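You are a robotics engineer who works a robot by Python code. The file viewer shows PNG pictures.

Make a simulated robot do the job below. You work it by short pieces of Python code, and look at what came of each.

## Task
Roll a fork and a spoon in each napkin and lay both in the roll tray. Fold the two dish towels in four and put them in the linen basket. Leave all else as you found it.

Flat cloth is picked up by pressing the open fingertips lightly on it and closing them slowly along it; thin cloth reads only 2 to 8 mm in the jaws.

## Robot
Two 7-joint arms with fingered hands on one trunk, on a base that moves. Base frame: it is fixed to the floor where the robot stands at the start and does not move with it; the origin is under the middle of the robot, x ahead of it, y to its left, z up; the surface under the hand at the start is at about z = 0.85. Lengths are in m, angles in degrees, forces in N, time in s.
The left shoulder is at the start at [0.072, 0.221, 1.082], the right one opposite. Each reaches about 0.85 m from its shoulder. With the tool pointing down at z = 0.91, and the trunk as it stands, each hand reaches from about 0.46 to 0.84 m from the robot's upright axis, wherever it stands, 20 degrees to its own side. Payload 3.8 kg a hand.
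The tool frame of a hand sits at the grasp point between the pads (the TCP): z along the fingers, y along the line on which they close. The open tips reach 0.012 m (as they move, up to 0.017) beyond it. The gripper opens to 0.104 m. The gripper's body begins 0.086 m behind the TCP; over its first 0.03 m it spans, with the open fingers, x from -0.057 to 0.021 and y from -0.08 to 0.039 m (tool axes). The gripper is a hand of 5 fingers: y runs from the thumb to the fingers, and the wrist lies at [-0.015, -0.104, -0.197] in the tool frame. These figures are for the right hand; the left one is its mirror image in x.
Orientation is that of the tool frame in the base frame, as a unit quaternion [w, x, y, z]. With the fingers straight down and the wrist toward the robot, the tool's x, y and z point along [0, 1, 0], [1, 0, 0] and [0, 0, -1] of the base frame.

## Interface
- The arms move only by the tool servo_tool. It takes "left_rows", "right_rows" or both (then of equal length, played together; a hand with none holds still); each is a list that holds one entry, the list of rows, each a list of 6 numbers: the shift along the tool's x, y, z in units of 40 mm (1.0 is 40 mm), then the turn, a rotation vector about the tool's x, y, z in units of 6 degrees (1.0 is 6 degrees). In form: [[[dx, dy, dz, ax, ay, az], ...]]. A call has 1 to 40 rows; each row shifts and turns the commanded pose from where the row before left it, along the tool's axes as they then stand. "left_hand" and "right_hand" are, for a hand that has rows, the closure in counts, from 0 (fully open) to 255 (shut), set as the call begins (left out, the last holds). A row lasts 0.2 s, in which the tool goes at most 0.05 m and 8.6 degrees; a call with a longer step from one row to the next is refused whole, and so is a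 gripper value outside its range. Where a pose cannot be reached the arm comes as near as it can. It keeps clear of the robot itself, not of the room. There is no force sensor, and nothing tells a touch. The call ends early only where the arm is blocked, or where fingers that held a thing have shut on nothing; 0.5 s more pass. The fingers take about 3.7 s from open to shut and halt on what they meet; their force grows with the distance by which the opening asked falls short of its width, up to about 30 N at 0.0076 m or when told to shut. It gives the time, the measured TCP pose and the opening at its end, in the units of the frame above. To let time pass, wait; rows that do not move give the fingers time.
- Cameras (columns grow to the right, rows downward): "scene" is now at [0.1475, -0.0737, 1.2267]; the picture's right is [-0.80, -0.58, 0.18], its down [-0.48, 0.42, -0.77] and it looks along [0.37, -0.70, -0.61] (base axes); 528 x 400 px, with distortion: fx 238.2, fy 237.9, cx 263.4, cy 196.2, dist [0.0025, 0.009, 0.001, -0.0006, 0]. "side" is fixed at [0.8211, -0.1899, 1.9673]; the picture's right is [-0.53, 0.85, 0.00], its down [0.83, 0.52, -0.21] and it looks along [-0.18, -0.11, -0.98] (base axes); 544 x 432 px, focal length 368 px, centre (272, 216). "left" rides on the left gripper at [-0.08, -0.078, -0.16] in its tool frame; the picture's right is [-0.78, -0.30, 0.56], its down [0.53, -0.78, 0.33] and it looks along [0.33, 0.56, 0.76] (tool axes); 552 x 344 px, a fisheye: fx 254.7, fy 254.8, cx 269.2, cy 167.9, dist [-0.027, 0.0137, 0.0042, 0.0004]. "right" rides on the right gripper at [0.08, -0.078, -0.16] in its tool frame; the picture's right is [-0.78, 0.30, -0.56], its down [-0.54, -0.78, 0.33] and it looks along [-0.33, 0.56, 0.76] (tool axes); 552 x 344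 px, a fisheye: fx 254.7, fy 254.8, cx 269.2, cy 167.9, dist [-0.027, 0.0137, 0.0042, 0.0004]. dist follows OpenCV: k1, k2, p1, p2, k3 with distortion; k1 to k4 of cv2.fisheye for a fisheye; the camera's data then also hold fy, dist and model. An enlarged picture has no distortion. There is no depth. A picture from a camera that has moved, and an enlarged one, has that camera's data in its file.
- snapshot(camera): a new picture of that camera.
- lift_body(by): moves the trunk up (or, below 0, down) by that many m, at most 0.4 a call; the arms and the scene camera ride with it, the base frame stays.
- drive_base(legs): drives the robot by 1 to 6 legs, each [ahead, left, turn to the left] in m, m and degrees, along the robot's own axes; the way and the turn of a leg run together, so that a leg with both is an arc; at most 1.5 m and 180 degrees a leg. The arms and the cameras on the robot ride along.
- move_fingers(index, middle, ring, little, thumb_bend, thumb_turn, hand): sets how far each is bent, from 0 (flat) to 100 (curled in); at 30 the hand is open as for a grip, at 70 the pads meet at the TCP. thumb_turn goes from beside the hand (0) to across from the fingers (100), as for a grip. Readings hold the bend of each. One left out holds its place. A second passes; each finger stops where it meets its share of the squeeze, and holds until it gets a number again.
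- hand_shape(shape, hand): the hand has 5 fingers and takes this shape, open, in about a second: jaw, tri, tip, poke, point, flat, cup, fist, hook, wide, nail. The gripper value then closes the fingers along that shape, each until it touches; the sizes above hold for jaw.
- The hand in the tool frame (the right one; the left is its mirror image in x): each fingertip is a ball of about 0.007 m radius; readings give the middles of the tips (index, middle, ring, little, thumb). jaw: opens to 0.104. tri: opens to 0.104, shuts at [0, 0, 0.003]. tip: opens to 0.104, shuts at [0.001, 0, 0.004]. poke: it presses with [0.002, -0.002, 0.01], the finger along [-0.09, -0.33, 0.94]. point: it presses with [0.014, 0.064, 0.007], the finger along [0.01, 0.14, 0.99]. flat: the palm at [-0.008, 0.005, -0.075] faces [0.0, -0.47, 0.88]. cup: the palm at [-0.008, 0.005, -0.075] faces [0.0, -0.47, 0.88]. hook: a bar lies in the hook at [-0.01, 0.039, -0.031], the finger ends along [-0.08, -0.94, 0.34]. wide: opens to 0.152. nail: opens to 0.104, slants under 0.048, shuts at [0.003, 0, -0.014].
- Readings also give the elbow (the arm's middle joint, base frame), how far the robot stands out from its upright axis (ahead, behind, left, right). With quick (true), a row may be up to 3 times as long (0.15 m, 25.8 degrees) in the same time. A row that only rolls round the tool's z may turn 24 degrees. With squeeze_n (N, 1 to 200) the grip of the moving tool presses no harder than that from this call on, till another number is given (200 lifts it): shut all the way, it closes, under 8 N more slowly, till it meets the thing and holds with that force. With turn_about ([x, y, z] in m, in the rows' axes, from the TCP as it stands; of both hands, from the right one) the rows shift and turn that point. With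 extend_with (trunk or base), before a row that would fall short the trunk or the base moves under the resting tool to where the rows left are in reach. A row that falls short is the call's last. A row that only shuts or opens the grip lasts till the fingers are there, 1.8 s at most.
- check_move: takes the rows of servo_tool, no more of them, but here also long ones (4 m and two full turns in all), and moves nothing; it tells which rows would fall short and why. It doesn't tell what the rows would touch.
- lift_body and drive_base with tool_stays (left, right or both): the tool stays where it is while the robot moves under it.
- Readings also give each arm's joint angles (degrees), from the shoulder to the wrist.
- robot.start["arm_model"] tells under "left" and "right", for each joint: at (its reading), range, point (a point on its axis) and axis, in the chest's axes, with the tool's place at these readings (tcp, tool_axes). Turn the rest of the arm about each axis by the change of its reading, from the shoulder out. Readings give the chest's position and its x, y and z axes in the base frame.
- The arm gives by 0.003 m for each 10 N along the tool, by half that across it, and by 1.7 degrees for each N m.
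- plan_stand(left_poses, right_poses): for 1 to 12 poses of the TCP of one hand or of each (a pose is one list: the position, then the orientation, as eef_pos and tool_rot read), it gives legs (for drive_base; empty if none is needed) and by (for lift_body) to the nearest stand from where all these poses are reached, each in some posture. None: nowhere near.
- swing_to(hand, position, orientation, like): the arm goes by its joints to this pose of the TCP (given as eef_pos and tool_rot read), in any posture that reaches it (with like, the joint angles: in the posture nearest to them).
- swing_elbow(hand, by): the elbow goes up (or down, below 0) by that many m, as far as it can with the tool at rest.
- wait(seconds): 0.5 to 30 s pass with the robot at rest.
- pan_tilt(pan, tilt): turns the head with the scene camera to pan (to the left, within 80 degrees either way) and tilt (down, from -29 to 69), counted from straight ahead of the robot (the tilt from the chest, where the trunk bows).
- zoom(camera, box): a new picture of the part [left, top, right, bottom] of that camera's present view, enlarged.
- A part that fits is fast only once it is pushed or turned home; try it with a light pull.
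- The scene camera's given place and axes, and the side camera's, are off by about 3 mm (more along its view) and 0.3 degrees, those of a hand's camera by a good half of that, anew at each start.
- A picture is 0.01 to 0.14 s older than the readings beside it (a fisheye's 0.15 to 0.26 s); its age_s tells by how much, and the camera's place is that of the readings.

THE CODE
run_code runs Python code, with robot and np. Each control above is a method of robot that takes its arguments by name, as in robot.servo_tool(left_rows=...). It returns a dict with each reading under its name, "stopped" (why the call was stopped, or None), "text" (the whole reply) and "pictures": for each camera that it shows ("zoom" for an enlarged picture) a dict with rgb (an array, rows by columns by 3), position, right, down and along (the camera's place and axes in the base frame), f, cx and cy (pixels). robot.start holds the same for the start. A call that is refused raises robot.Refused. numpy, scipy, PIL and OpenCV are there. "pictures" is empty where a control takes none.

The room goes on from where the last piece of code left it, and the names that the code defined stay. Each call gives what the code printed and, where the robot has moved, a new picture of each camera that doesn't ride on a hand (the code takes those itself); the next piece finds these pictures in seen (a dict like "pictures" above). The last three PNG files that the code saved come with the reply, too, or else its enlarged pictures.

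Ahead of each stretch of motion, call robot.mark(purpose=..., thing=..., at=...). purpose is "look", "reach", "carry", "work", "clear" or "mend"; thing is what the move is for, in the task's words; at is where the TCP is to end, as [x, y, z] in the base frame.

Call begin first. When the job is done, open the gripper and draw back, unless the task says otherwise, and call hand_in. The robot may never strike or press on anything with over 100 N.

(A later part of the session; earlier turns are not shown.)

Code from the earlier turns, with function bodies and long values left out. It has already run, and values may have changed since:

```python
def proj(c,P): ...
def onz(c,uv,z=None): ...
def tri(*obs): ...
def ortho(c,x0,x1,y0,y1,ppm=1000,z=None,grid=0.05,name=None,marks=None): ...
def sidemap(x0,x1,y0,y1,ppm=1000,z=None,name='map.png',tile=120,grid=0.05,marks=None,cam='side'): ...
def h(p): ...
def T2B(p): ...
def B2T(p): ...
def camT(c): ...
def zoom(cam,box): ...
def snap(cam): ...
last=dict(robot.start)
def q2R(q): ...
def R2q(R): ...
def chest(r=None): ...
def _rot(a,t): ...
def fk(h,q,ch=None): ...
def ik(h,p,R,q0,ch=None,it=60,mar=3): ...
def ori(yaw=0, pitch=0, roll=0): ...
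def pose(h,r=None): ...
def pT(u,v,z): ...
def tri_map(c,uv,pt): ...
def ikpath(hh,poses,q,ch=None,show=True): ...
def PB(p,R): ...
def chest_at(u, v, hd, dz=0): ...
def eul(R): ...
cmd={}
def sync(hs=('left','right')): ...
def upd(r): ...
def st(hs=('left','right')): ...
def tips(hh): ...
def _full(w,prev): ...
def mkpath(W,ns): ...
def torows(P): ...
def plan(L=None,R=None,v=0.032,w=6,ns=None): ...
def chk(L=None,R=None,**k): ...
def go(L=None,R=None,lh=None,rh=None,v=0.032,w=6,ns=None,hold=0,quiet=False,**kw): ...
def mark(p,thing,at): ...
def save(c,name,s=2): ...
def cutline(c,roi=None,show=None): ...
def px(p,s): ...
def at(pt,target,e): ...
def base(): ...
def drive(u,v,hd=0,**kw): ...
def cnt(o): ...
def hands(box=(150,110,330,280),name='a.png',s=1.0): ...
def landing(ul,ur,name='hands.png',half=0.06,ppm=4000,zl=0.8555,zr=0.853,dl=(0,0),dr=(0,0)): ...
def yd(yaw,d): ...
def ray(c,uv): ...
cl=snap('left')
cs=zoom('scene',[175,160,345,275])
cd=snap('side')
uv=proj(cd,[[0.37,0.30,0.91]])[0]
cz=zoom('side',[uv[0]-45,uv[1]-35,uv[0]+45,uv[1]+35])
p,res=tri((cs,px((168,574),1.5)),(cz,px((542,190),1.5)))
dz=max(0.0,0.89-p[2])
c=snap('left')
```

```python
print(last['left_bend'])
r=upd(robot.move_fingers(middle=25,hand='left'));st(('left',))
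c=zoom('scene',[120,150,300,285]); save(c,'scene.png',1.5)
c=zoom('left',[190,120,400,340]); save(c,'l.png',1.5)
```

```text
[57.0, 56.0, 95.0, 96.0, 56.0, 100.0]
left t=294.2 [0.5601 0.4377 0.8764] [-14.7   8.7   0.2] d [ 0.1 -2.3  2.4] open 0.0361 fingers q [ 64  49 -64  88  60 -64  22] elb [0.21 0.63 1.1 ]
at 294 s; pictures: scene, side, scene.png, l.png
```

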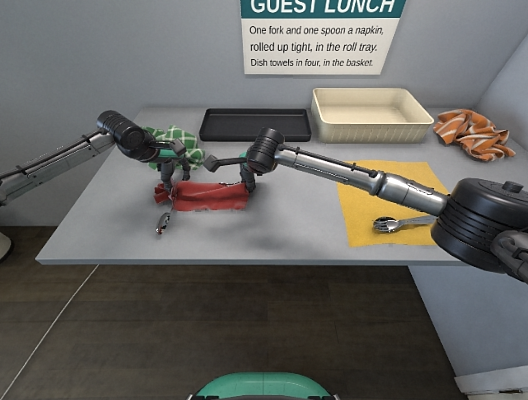

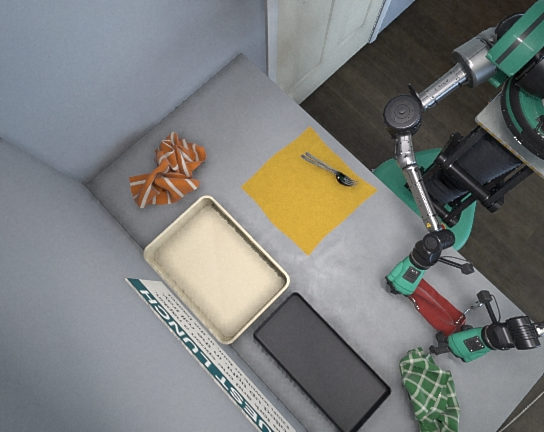

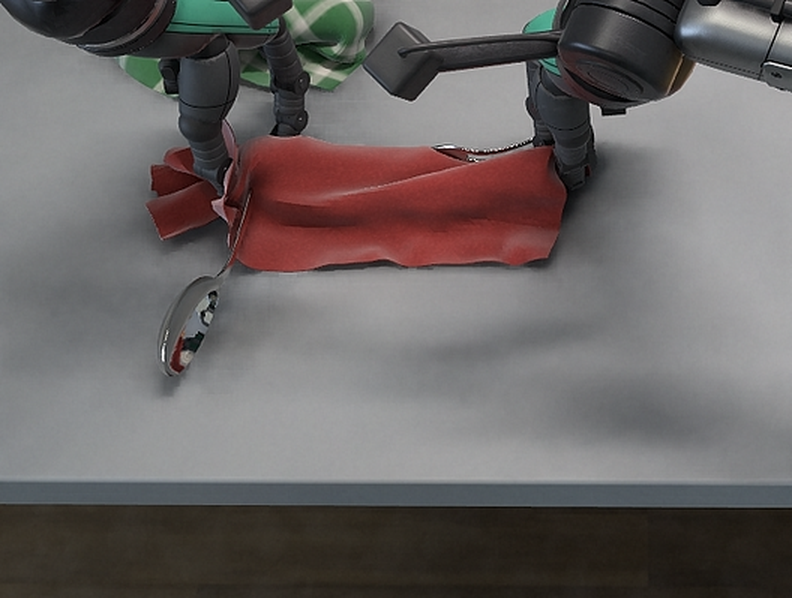

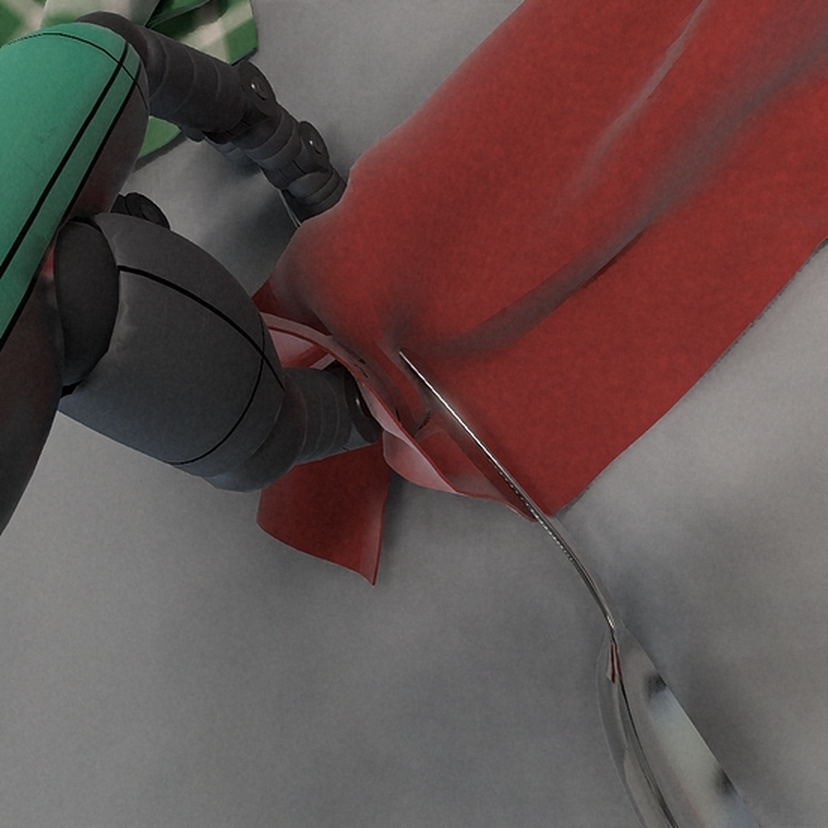

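```python
sync(('left',))
mark('mend','spoon',[0.45,0.47,0.94])
r=go(L=[[0.56,0.442,0.90,-15,7,0],[0.545,0.455,0.94,-25,2,0],[0.46,0.48,0.945,-70,0,0]],ns=[3,2,7])
r=upd(robot.hand_shape(shape='tri',hand='left'))
sidemap(0.36,0.66,0.18,0.56,2500,0.87,'map.png',tile=90,grid=0.02)
c=snap('left'); save(c,'l.png',2)
c=zoom('scene',[120,150,300,285]); save(c,'scene.png',1.5)
```

```text
left t=297.4 [0.4612 0.4808 0.9444] [-70.3  -0.    0.1] d [ 1.2  0.8 -0.6] open 0.0363 fingers q [ 59  70 -54  98 106 -68 -51] elb [0.13 0.69 1.13]
at 302 s; pictures: scene, side, map.png, l.png, scene.png
```

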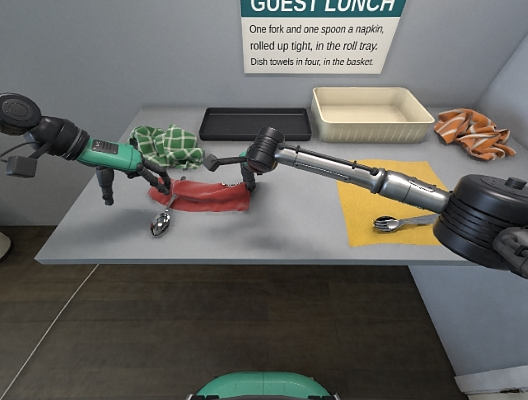

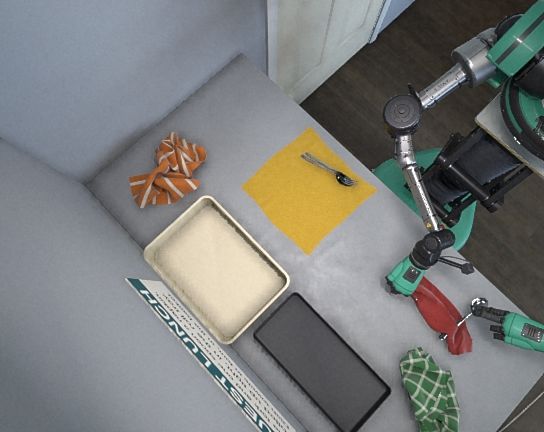

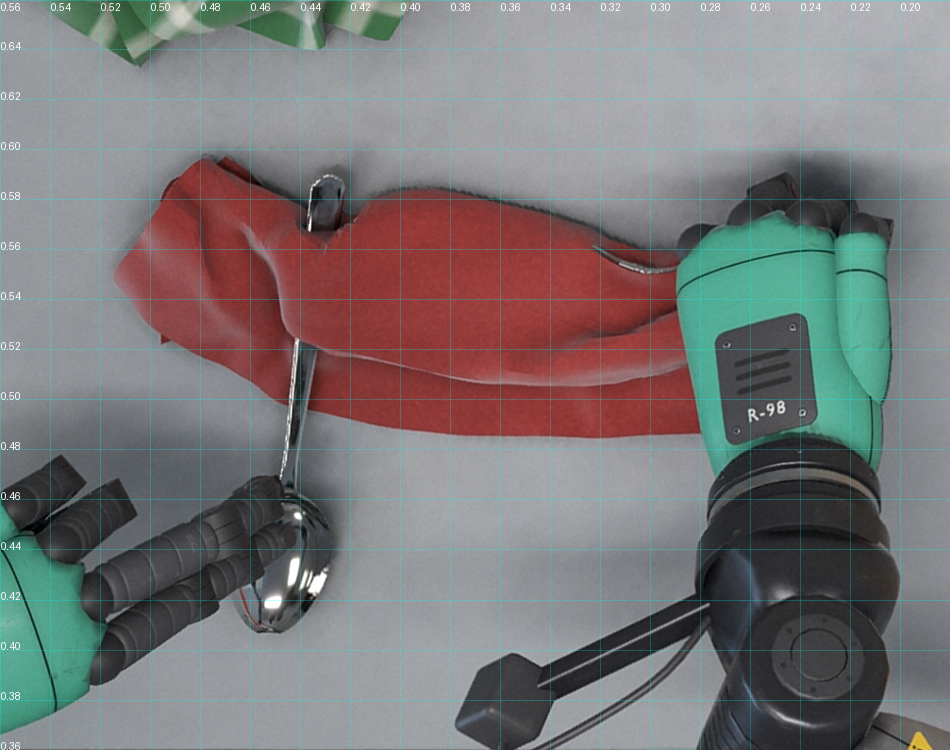

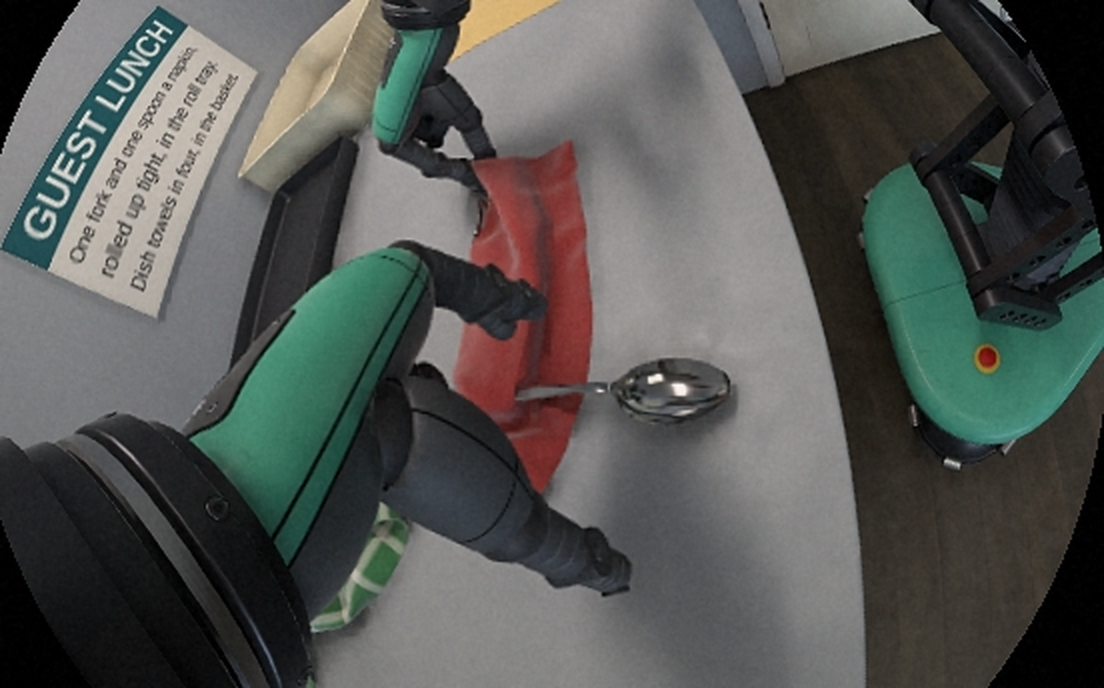

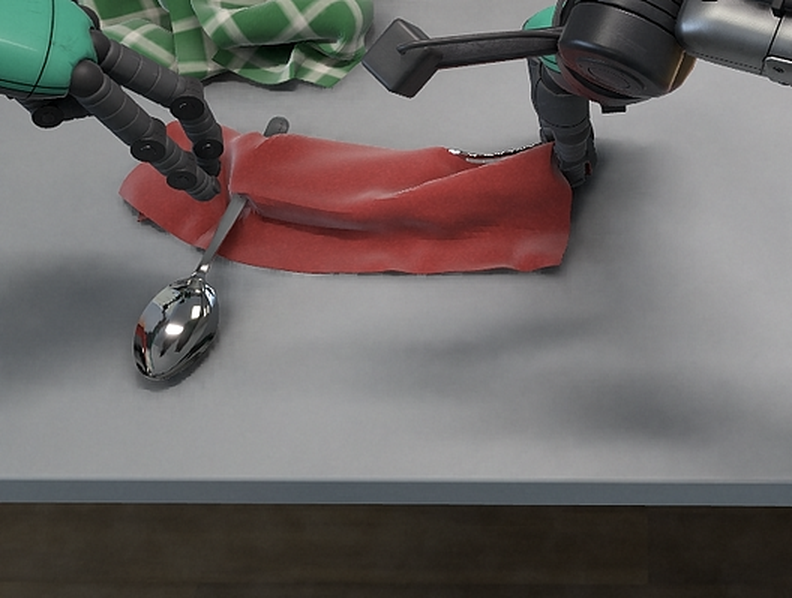

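```python
c=snap('left');b=onz(c,px((671,390),2),0.862);print(b.round(4))
sync(('left',))
r=upd(robot.hand_shape(shape='poke',hand='left'))
print(np.round(last['left_fingertips'],4))
T=[0.436,0.450]
mark('mend','spoon',[T[0],T[1],0.864])
r=go(L=[[0.44,0.456,0.905,-60,0,0],[T[0],T[1],0.878,-60,0,0]],ns=[3,3])
print(tips('left').round(4))
c=zoom('left',[190,120,400,300]); save(c,'l.png',1.5)
c=zoom('scene',[120,150,300,285]); save(c,'scene.png',1.5)
```

```text
[0.438  0.4478 0.862 ]
[[-0.0021  0.0063  0.0051]
 [ 0.0088 -0.0042 -0.0406]
 [ 0.0254 -0.0068 -0.0524]
 [ 0.0394 -0.0093 -0.0578]
 [-0.0094  0.0009 -0.0386]]
left t=308.4 [0.435  0.4503 0.8786] [-60.3   0.1  -0.6] d [-1.   0.3  0.6] open 0.0 poke q [ 51  73 -58 108  96 -51 -36] elb [0.11 0.7  1.12]
[[0.4343 0.448  0.8757]
 [0.4411 0.4589 0.9255]
 [0.4536 0.4692 0.9332]
 [0.4633 0.4774 0.9397]
 [0.4292 0.4498 0.9203]]
at 309 s; pictures: scene, side, l.png, scene.png
```

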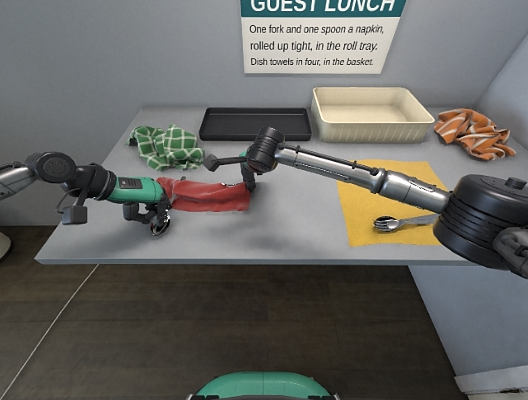

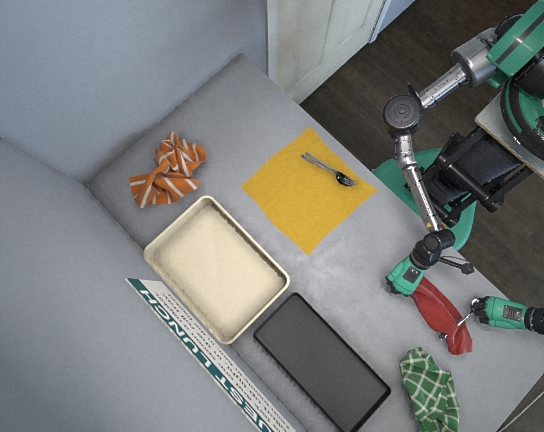

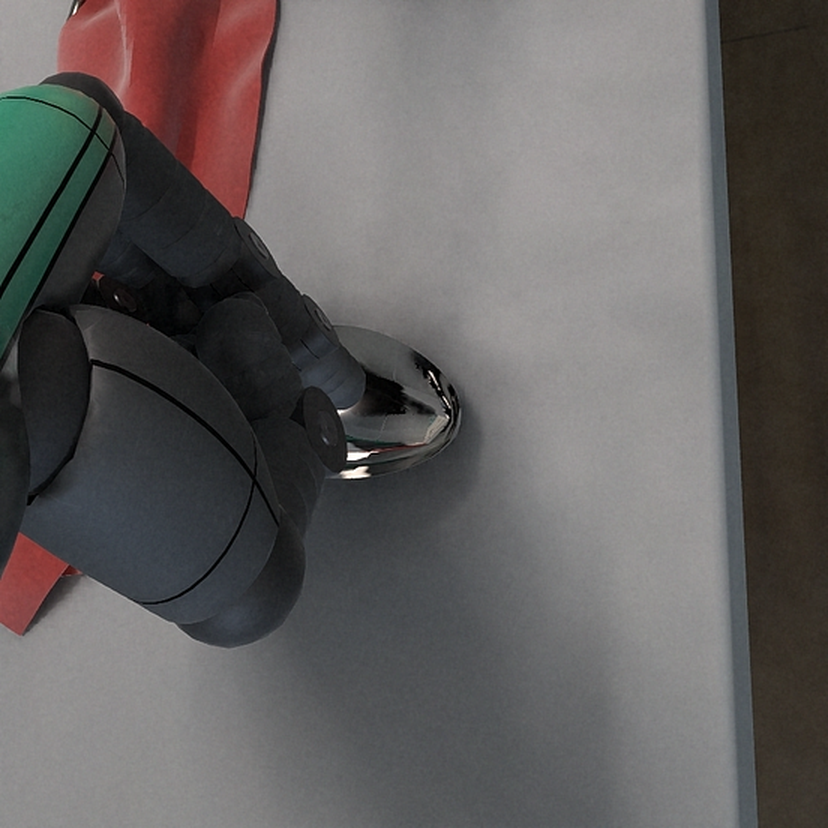

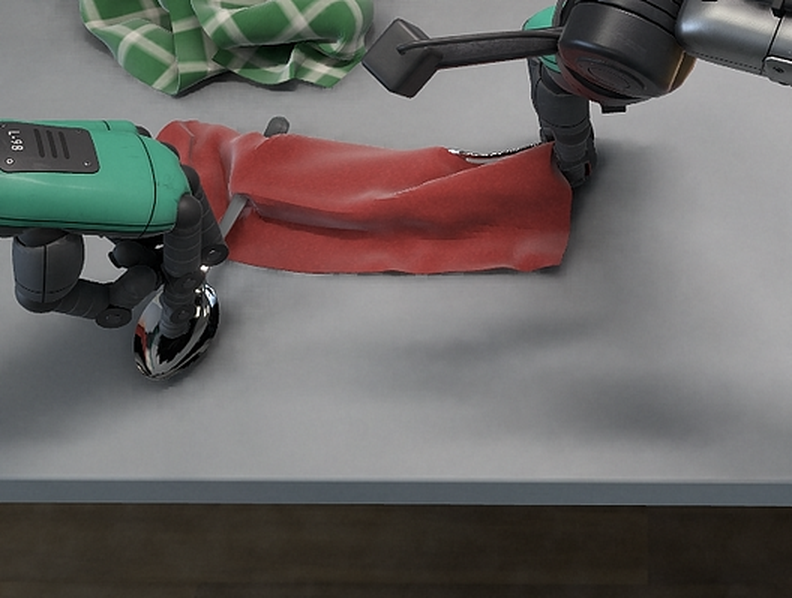

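```python
r=go(L=[[0.438,0.450,0.863]],ns=[3])
mark('mend','red napkin',[0.61,0.125,0.872])
r=go(L=[[0.43,0.47,0.863],[0.42,0.52,0.863]],R=[[0.585,0.215,0.872],[0.615,0.125,0.872]],ns=[4,8],squeeze_n=16)
c=zoom('scene',[110,130,340,285]); save(c,'scene.png',1.8)
sidemap(0.36,0.70,0.05,0.58,2000,0.865,'map.png',tile=90,grid=0.02)
```

```text
left t=313.0 [0.4377 0.4492 0.8676] [-60.2  -0.1  -0.4] d [-0.3 -0.8  4.6] open 0.0 poke q [ 50  72 -59 107  96 -50 -37] elb [0.11 0.7  1.12]
left t=315.9 [0.4197 0.5198 0.8659] [-60.2  -0.1  -0.4] d [-0.3 -0.2  2.9] open 0.0 poke q [ 45  81 -56 104 108 -49 -52] elb [0.08 0.71 1.15]
right t=315.9 [0.6151 0.1241 0.8728] [15.  -1.1  0.1] d [ 0.1 -0.9  0.8] open 0.0 tri q [ 73  30 -78  78  48 -55  40] elb [ 0.27 -0.14  1.1 ]
at 319 s; pictures: scene, side, scene.png, map.png
```

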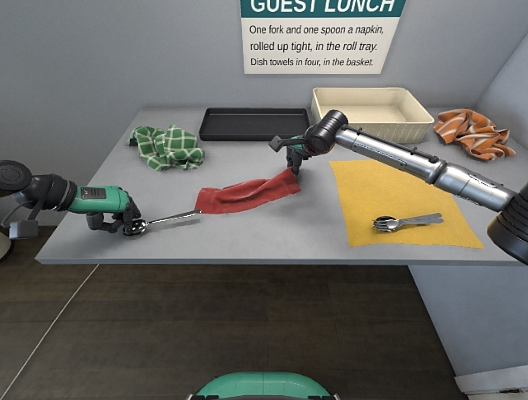

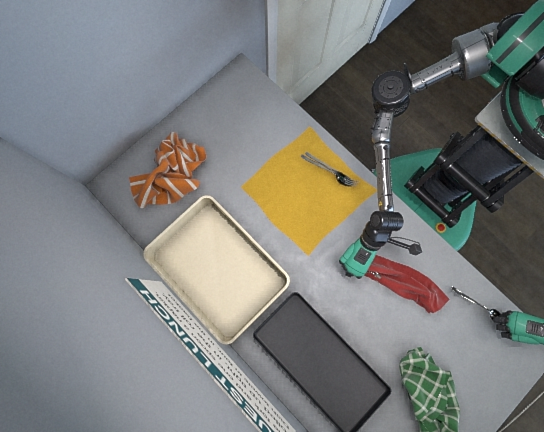

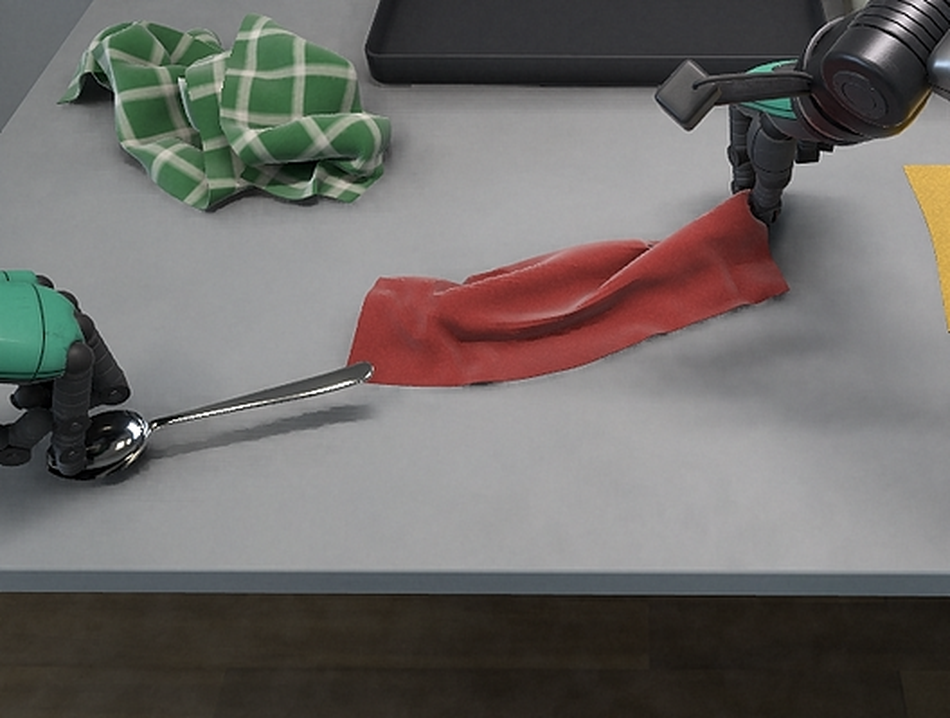

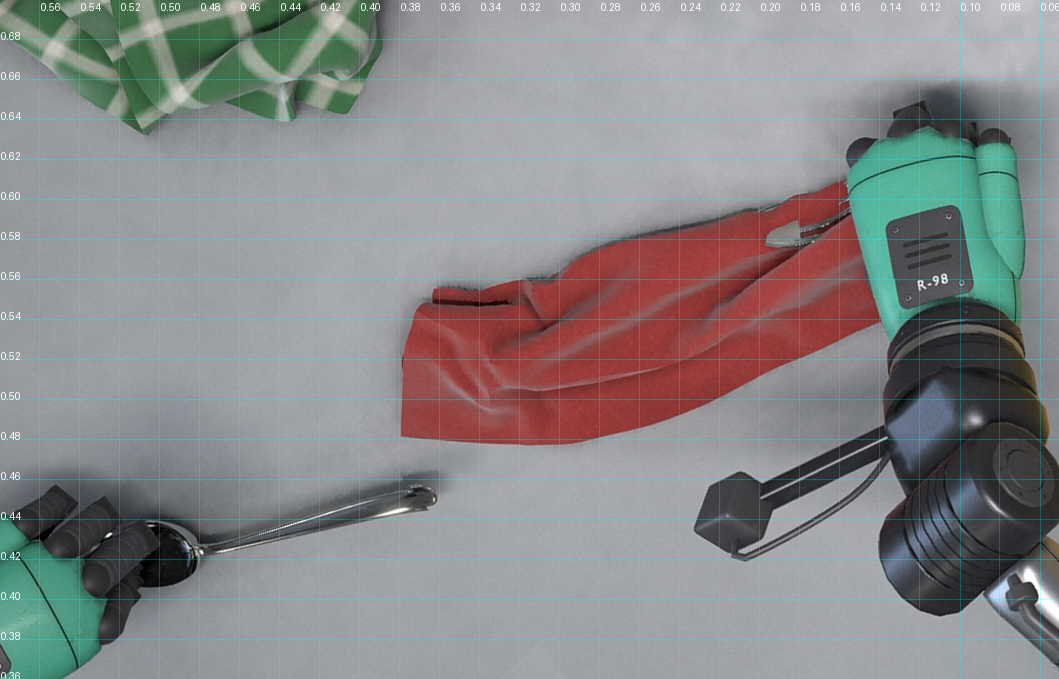

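```python
mark('mend','fork',[0.59,0.15,0.93])
r=go(L=[[0.42,0.52,0.872],[0.425,0.515,0.90],[0.50,0.41,0.915,-40,0,0],[0.53,0.365,0.89,-35,0,0]],R=[[],[0.615,0.122,0.876],[0.612,0.118,0.905],[0.60,0.125,0.93,22,0,0]],rh=cnt(0.04),ns=[3,2,4,3],squeeze_n=16)
c=snap('right'); save(c,'r.png',2)
sidemap(0.44,0.70,0.05,0.42,2500,0.865,'map.png',tile=90,grid=0.02)
c=zoom('scene',[190,135,330,235]); save(c,'scene.png',1.6)
```

```text
left t=322.4 [0.5292 0.3644 0.8901] [-35.3   0.   -0.1] d [-0.8 -0.6  0.1] open 0.0 poke q [ 60  51 -62 100  64 -56   9] elb [0.19 0.64 1.09]
right t=322.4 [0.6005 0.1244 0.9306] [21.9 -0.1 -0.1] d [ 0.5 -0.6  0.6] open 0.0395 tri q [ 77  34 -74  84  56 -60  30] elb [ 0.27 -0.15  1.12]
at 322 s; pictures: scene, side, r.png, map.png, scene.png
```

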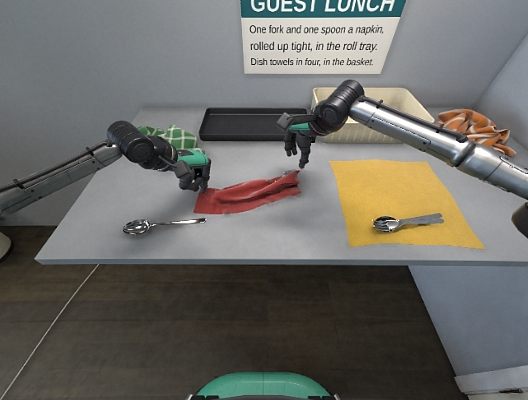

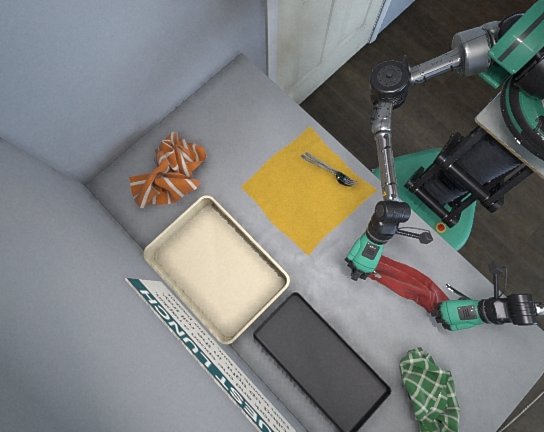

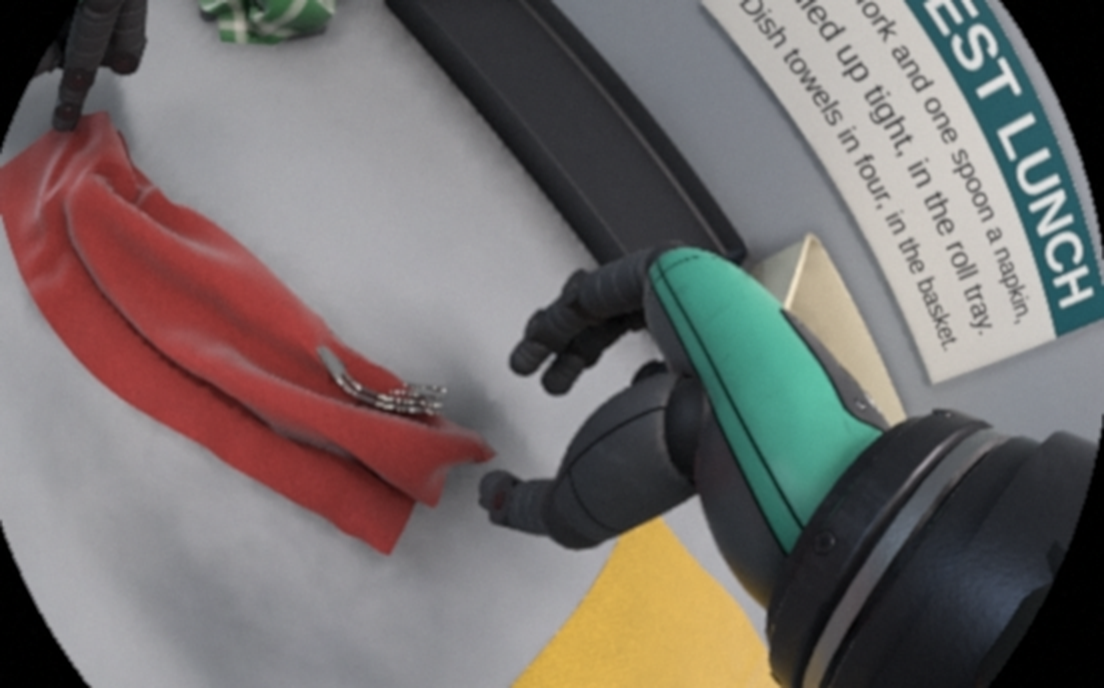

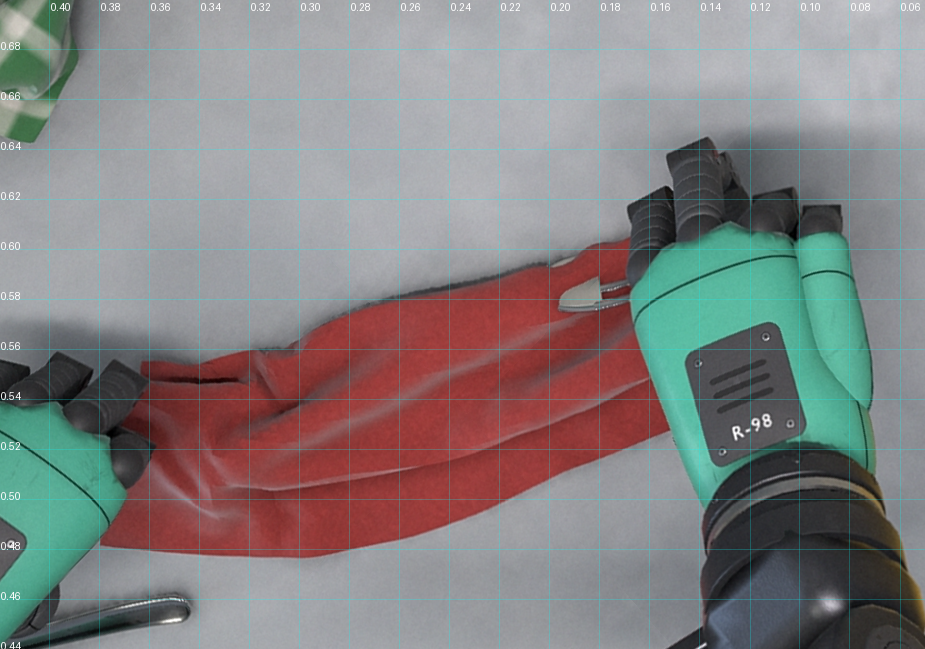

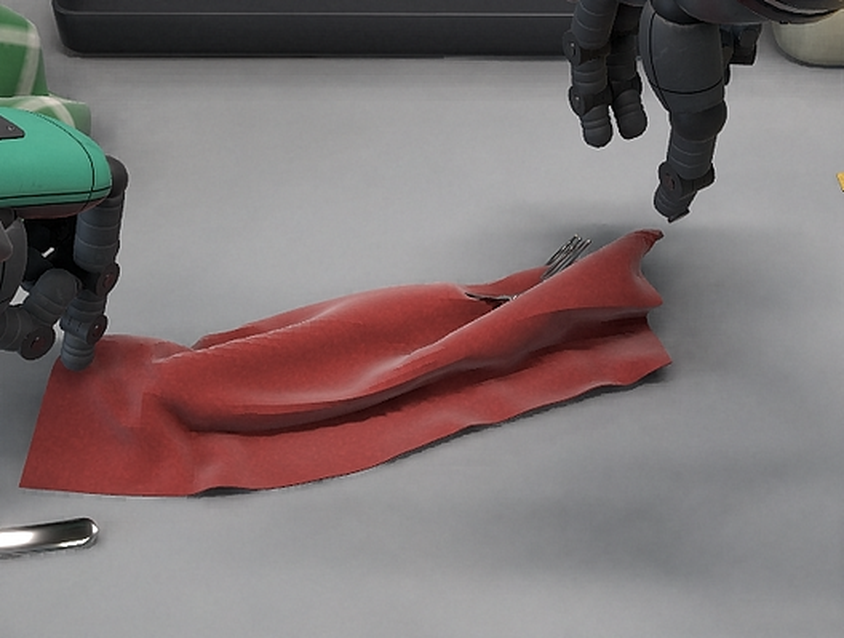

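```python
cr=zoom('right',[145,160,255,245]); save(cr,'r.png',1.8)
cs=zoom('scene',[262,160,308,195]); save(cs,'scene.png',1.8)
cl=snap('left');uv=proj(cl,[[0.59,0.17,0.87]])[0];print(uv)
cl=zoom('left',[uv[0]-40,max(0,uv[1]-30),uv[0]+40,max(0,uv[1]-30)+60]); save(cl,'l.png',1.5)
```

```text
[324.21552889  35.98549767]
at 322 s; pictures: r.png, scene.png, l.png
```

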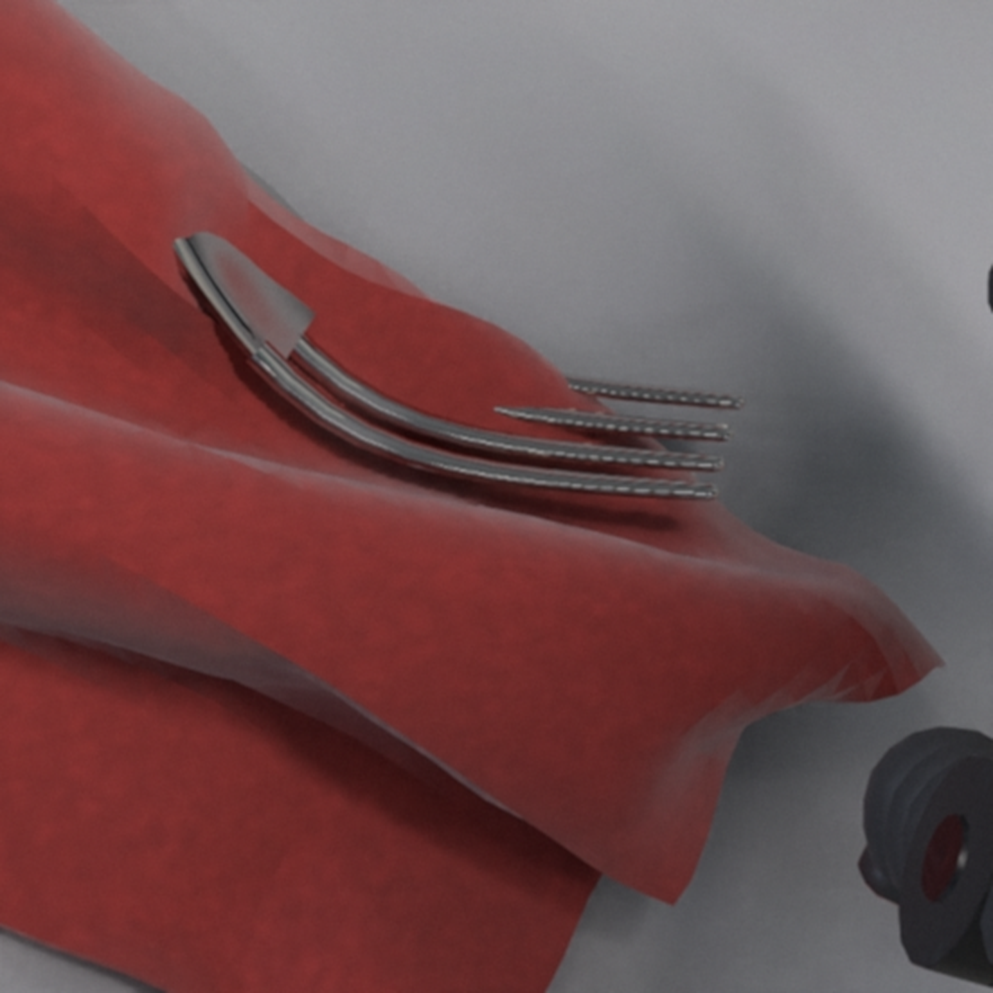

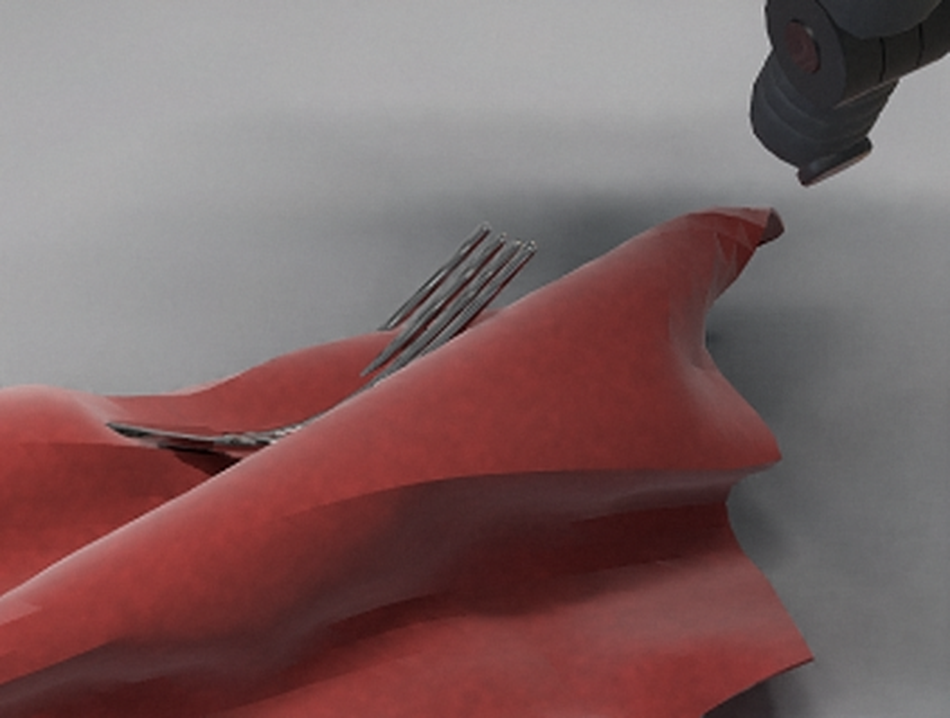

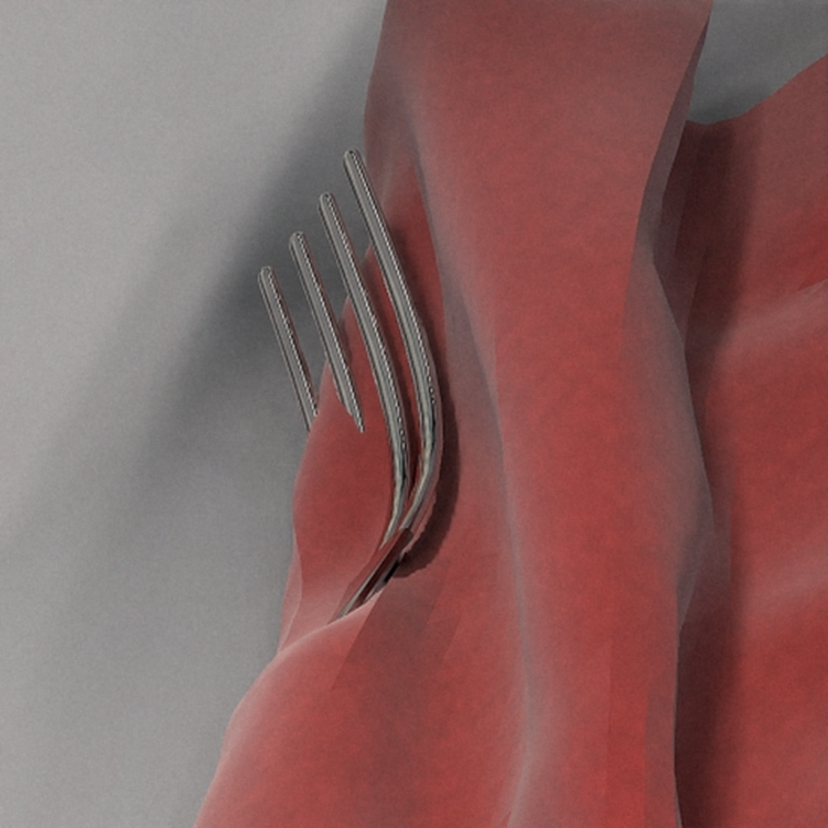

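```python
A=[(742,403),(729,433),(722,463),(716,492)];B=[(266,270),(297,235),(327,196),(352,153)];C=[(487,226),(502,235),(518,241),(533,243)]
TP=[]
for a,b,c_ in zip(A,B,C):
    p,res=tri((cr,px(a,1.8)),(cl,px(b,1.5)),(cs,px(c_,1.8)));p2,_=tri((cl,px(b,1.5)),(cs,px(c_,1.8)));print(p.round(4),res,p2.round(4),onz(cr,px(a,1.8),p2[2]-0.005).round(4));TP.append(p2)
p,res=tri((cr,px((262,355),1.8)),(cl,px((408,532),1.5)));print('root of top tine',p.round(4),res)
p,res=tri((cr,px((185,240),1.8)),(cl,px((345,615),1.5)),(cs,px((110,425),1.8)));print('shoulder',p.round(4),res)
```

```text
[0.6111 0.1482 0.8808] [0.0041 0.0017 0.0046] [0.6171 0.143  0.876 ] [0.6158 0.1515 0.871 ]
[0.6058 0.1467 0.8838] [0.0042 0.0016 0.0046] [0.6116 0.1415 0.879 ] [0.6103 0.15   0.874 ]
[0.6011 0.145  0.8868] [0.0042 0.0014 0.0045] [0.6064 0.1399 0.8824] [0.6054 0.1482 0.8774]
[0.5966 0.1435 0.8904] [0.0041 0.0014 0.0044] [0.6017 0.1384 0.8863] [0.6006 0.1466 0.8813]
root of top tine [0.5713 0.1883 0.8806] [0.0002 0.0002]
shoulder [0.5726 0.1992 0.8806] [0.0032 0.001  0.0038]
at 322 s; pictures: none, as the robot has not moved
```

```python
c=snap('right');cz=zoom('right',[100,150,270,300])
ortho([c,cz],0.47,0.63,0.08,0.28,4000,0.853,0.02,'r.png')
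c=snap('left');cz=zoom('left',[230,100,430,290])
ortho([c,cz],0.43,0.58,0.26,0.44,4000,0.8555,0.02,'l.png')
ch=chest_at(*base()[:2],base()[2],0)
ikpath('left',[([0.49,0.352,0.866],ori(-85,0,0)),([0.62,0.355,1.0],ori(-80,-15,0)),([0.71,0.355,1.15],ori(-75,-35,0)),([0.68,0.355,1.13],ori(-75,-35,0)),([0.40,0.355,0.868],ori(-80,0,0))],np.array(last['left_joint angles']),ch)
ikpath('right',[([0.547,0.15,0.863],ori(113,0,0)),([0.62,0.13,1.0],ori(85,-15,0)),([0.71,0.13,1.15],ori(75,-35,0)),([0.68,0.13,1.13],ori(75,-35,0)),([0.40,0.13,0.868],ori(80,0,0))],np.array(last['right_joint angles']),ch)
```

```text
[0.49  0.352 0.866] err 0.0000 worst 0.0000 [ 61.  46. -62.  86.  97. -67. -57.] elbow [0.21 0.62 1.08]
[0.62  0.355 1.   ] err 0.0001 worst 0.0001 [ 78.  28. -54.  46. 108. -79. -70.] elbow [0.28 0.54 1.13]
[0.71  0.355 1.15 ] err 0.0361 worst 0.0361 [ 93.  18. -45.  20. 116. -80. -76.] elbow [0.3 0.5 1.2]
[0.68  0.355 1.13 ] err 0.0117 worst 0.0330 [ 93.  18. -45.  17. 117. -83. -78.] elbow [0.31 0.5  1.2 ]
[0.4   0.355 0.868] err 0.0000 worst 0.0001 [ 51.  62. -61. 112.  92. -58. -43.] elbow [0.15 0.67 1.09]
[0.547 0.15  0.863] err 0.0000 worst 0.0002 [ 75.  14. -71.  42. 104. -84. -91.] elbow [ 0.3  -0.06  1.1 ]
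[0.62 0.13 1.  ] err 0.0000 worst 0.0000 [ 82.  20. -60.  41. 111. -77. -71.] elbow [ 0.3  -0.09  1.14]
[0.71 0.13 1.15] err 0.0278 worst 0.0278 [ 94.  13. -51.  20. 120. -74. -74.] elbow [ 0.31 -0.06  1.2 ]
[0.68 0.13 1.13] err 0.0018 worst 0.0247 [ 95.   9. -50.  11. 121. -78. -79.] elbow [ 0.31 -0.04  1.21]
[0.4   0.13  0.868] err 0.0000 worst 0.0001 [ 63.  53. -74. 112.  86. -54. -30.] elbow [ 0.19 -0.23  1.09]
at 322 s; pictures: r.png, l.png
```

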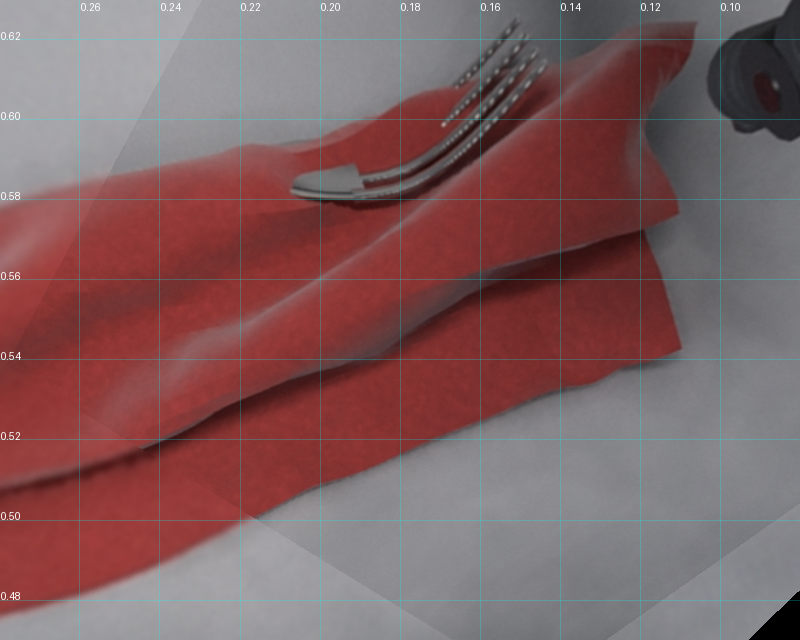

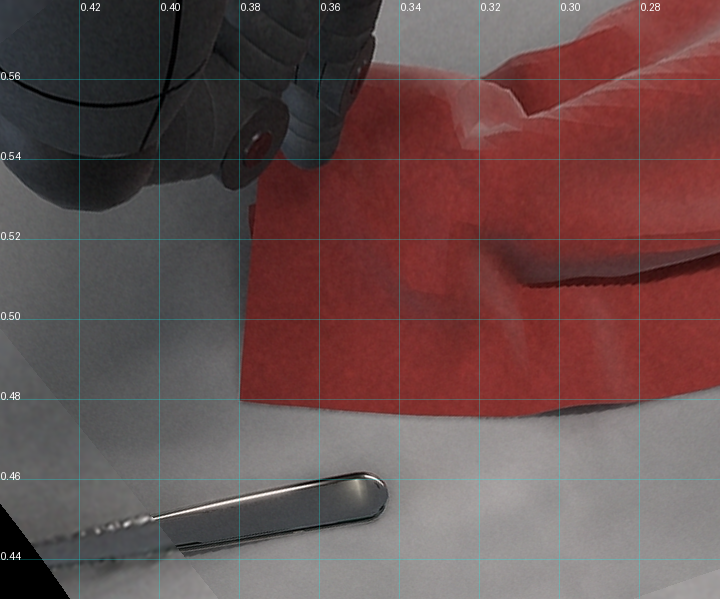

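```python
mark('reach','red napkin',[0.545,0.14,0.8625])
r=go(L=[[0.52,0.365,0.915,-50,0,0]],R=[[0.585,0.125,0.925,50,0,0]],w=8,quiet=True)
r=upd(robot.hand_shape(shape='tri',hand='left'))
r=go(L=[[0.495,0.355,0.905,-80,-0.5,0],[0.490,0.351,0.882,-87,-0.5,0]],R=[[0.548,0.138,0.91,100,-0.5,0],[0.5435,0.142,0.88,110,-0.5,0]],lh=cnt(0.030),rh=cnt(0.030),ns=[8,4],squeeze_n=30)
landing(1,1)
```

```text
left t=327.9 [0.4886 0.3508 0.8827] [-87.   -0.5  -0.2] d [-1.4 -0.2  0.7] open 0.0292 tri q [ 61  46 -60  86  98 -70 -58] elb [0.21 0.62 1.08]
right t=327.9 [0.5436 0.1413 0.8805] [ 1.099e+02 -5.000e-01  1.000e-01] d [ 0.1 -0.7  0.5] open 0.0302 tri q [ 74  18 -68  49 103 -84 -85] elb [ 0.29 -0.08  1.1 ]
at 328 s; pictures: scene, side, hands.png
```

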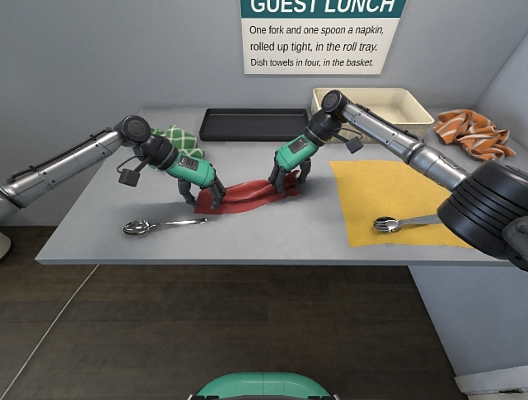

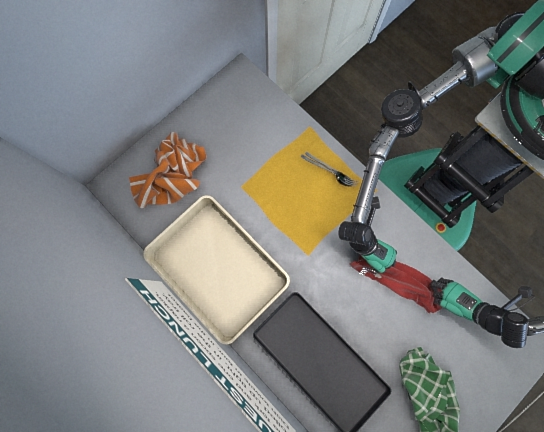

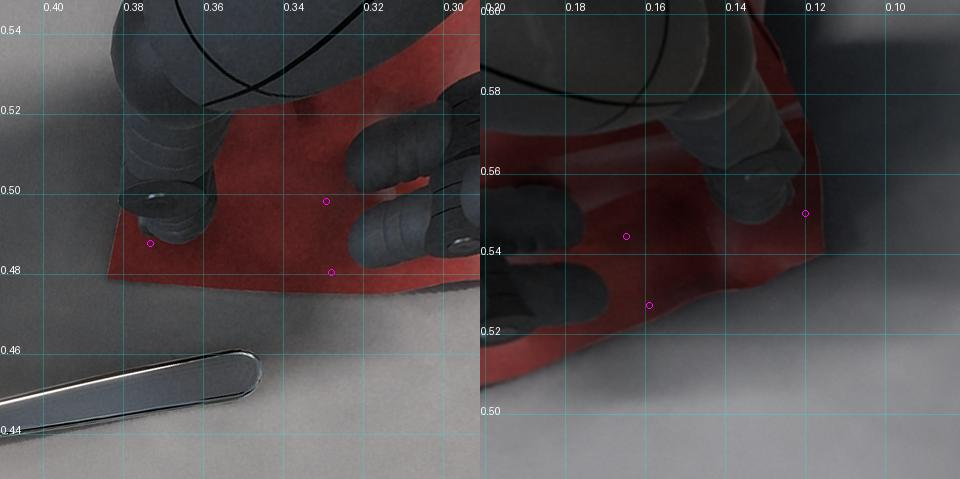

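```python
def pinch(L=None,R=None,shift=0.010,n=6,sq=7,down=(2,3)):
    a={};b={};k={}
    if L is not None: a['L']=[[L[0],L[1],L[2]+0.007,*L[3:]],L];k['lh']=255
    if R is not None: a['R']=[[R[0],R[1],R[2]+0.007,*R[3:]],R];k['rh']=255
    go(**a,ns=list(down))
    for key,hh in (('L','left'),('R','right')):
        if key in a: b[key]=[[*(cmd[hh][:2]+yd(cmd[hh][3],shift))],[]]
    return go(**b,**k,squeeze_n=sq,ns=[n,2])
r=pinch(L=[0.4905,0.351,0.865,-87,-0.5,0],R=[0.5415,0.147,0.8625,110,-0.5,0])
mark('mend','red napkin',[0.56,0.15,0.90])
r=go(L=[[0.50,0.343,0.88],[0.53,0.348,0.905,-82,0,0]],R=[[0.54,0.155,0.878],[0.555,0.145,0.903,95,0,0]],lh=255,rh=255,squeeze_n=15,ns=[2,3])
hands([110,70,400,300],'hands.png')
```

```text
left t=329.6 [0.4894 0.3514 0.8669] [-87.   -0.4  -0.1] d [-1.1  0.4  1.9] open 0.0292 tri q [ 60  45 -61  85  97 -69 -60] elb [0.21 0.62 1.08]
right t=329.6 [0.5418 0.1473 0.8643] [ 1.099e+02 -5.000e-01  1.000e-01] d [0.3 0.3 1.8] open 0.0313 tri q [ 73  17 -68  48 102 -82 -86] elb [ 0.29 -0.07  1.09]
left t=331.8 [0.4888 0.3408 0.8675] [-87.2  -0.5   0. ] d [-2.2 -0.2  2.5] open 0.0 tri q [ 60  44 -61  85  97 -69 -58] elb [0.21 0.61 1.07]
right t=331.8 [0.5381 0.1568 0.8653] [ 1.101e+02 -6.000e-01 -1.000e-01] d [0.  0.4 2.8] open 0.0 tri q [ 73  17 -68  49 102 -82 -85] elb [ 0.29 -0.07  1.09]
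left t=333.3 [0.5294 0.3447 0.9072] [-82.4  -0.5  -0.2] d [-0.6 -3.3  2.2] open 0.0 tri q [ 66  40 -59  78  96 -72 -55] elb [0.24 0.6  1.09]
right t=333.3 [0.5544 0.1479 0.9042] [95.3 -0.6  0. ] d [-0.6  2.9  1.2] open 0.0 tri q [ 75  24 -68  59 101 -75 -68] elb [ 0.29 -0.11  1.1 ]
at 334 s; pictures: scene, side, hands.png
```

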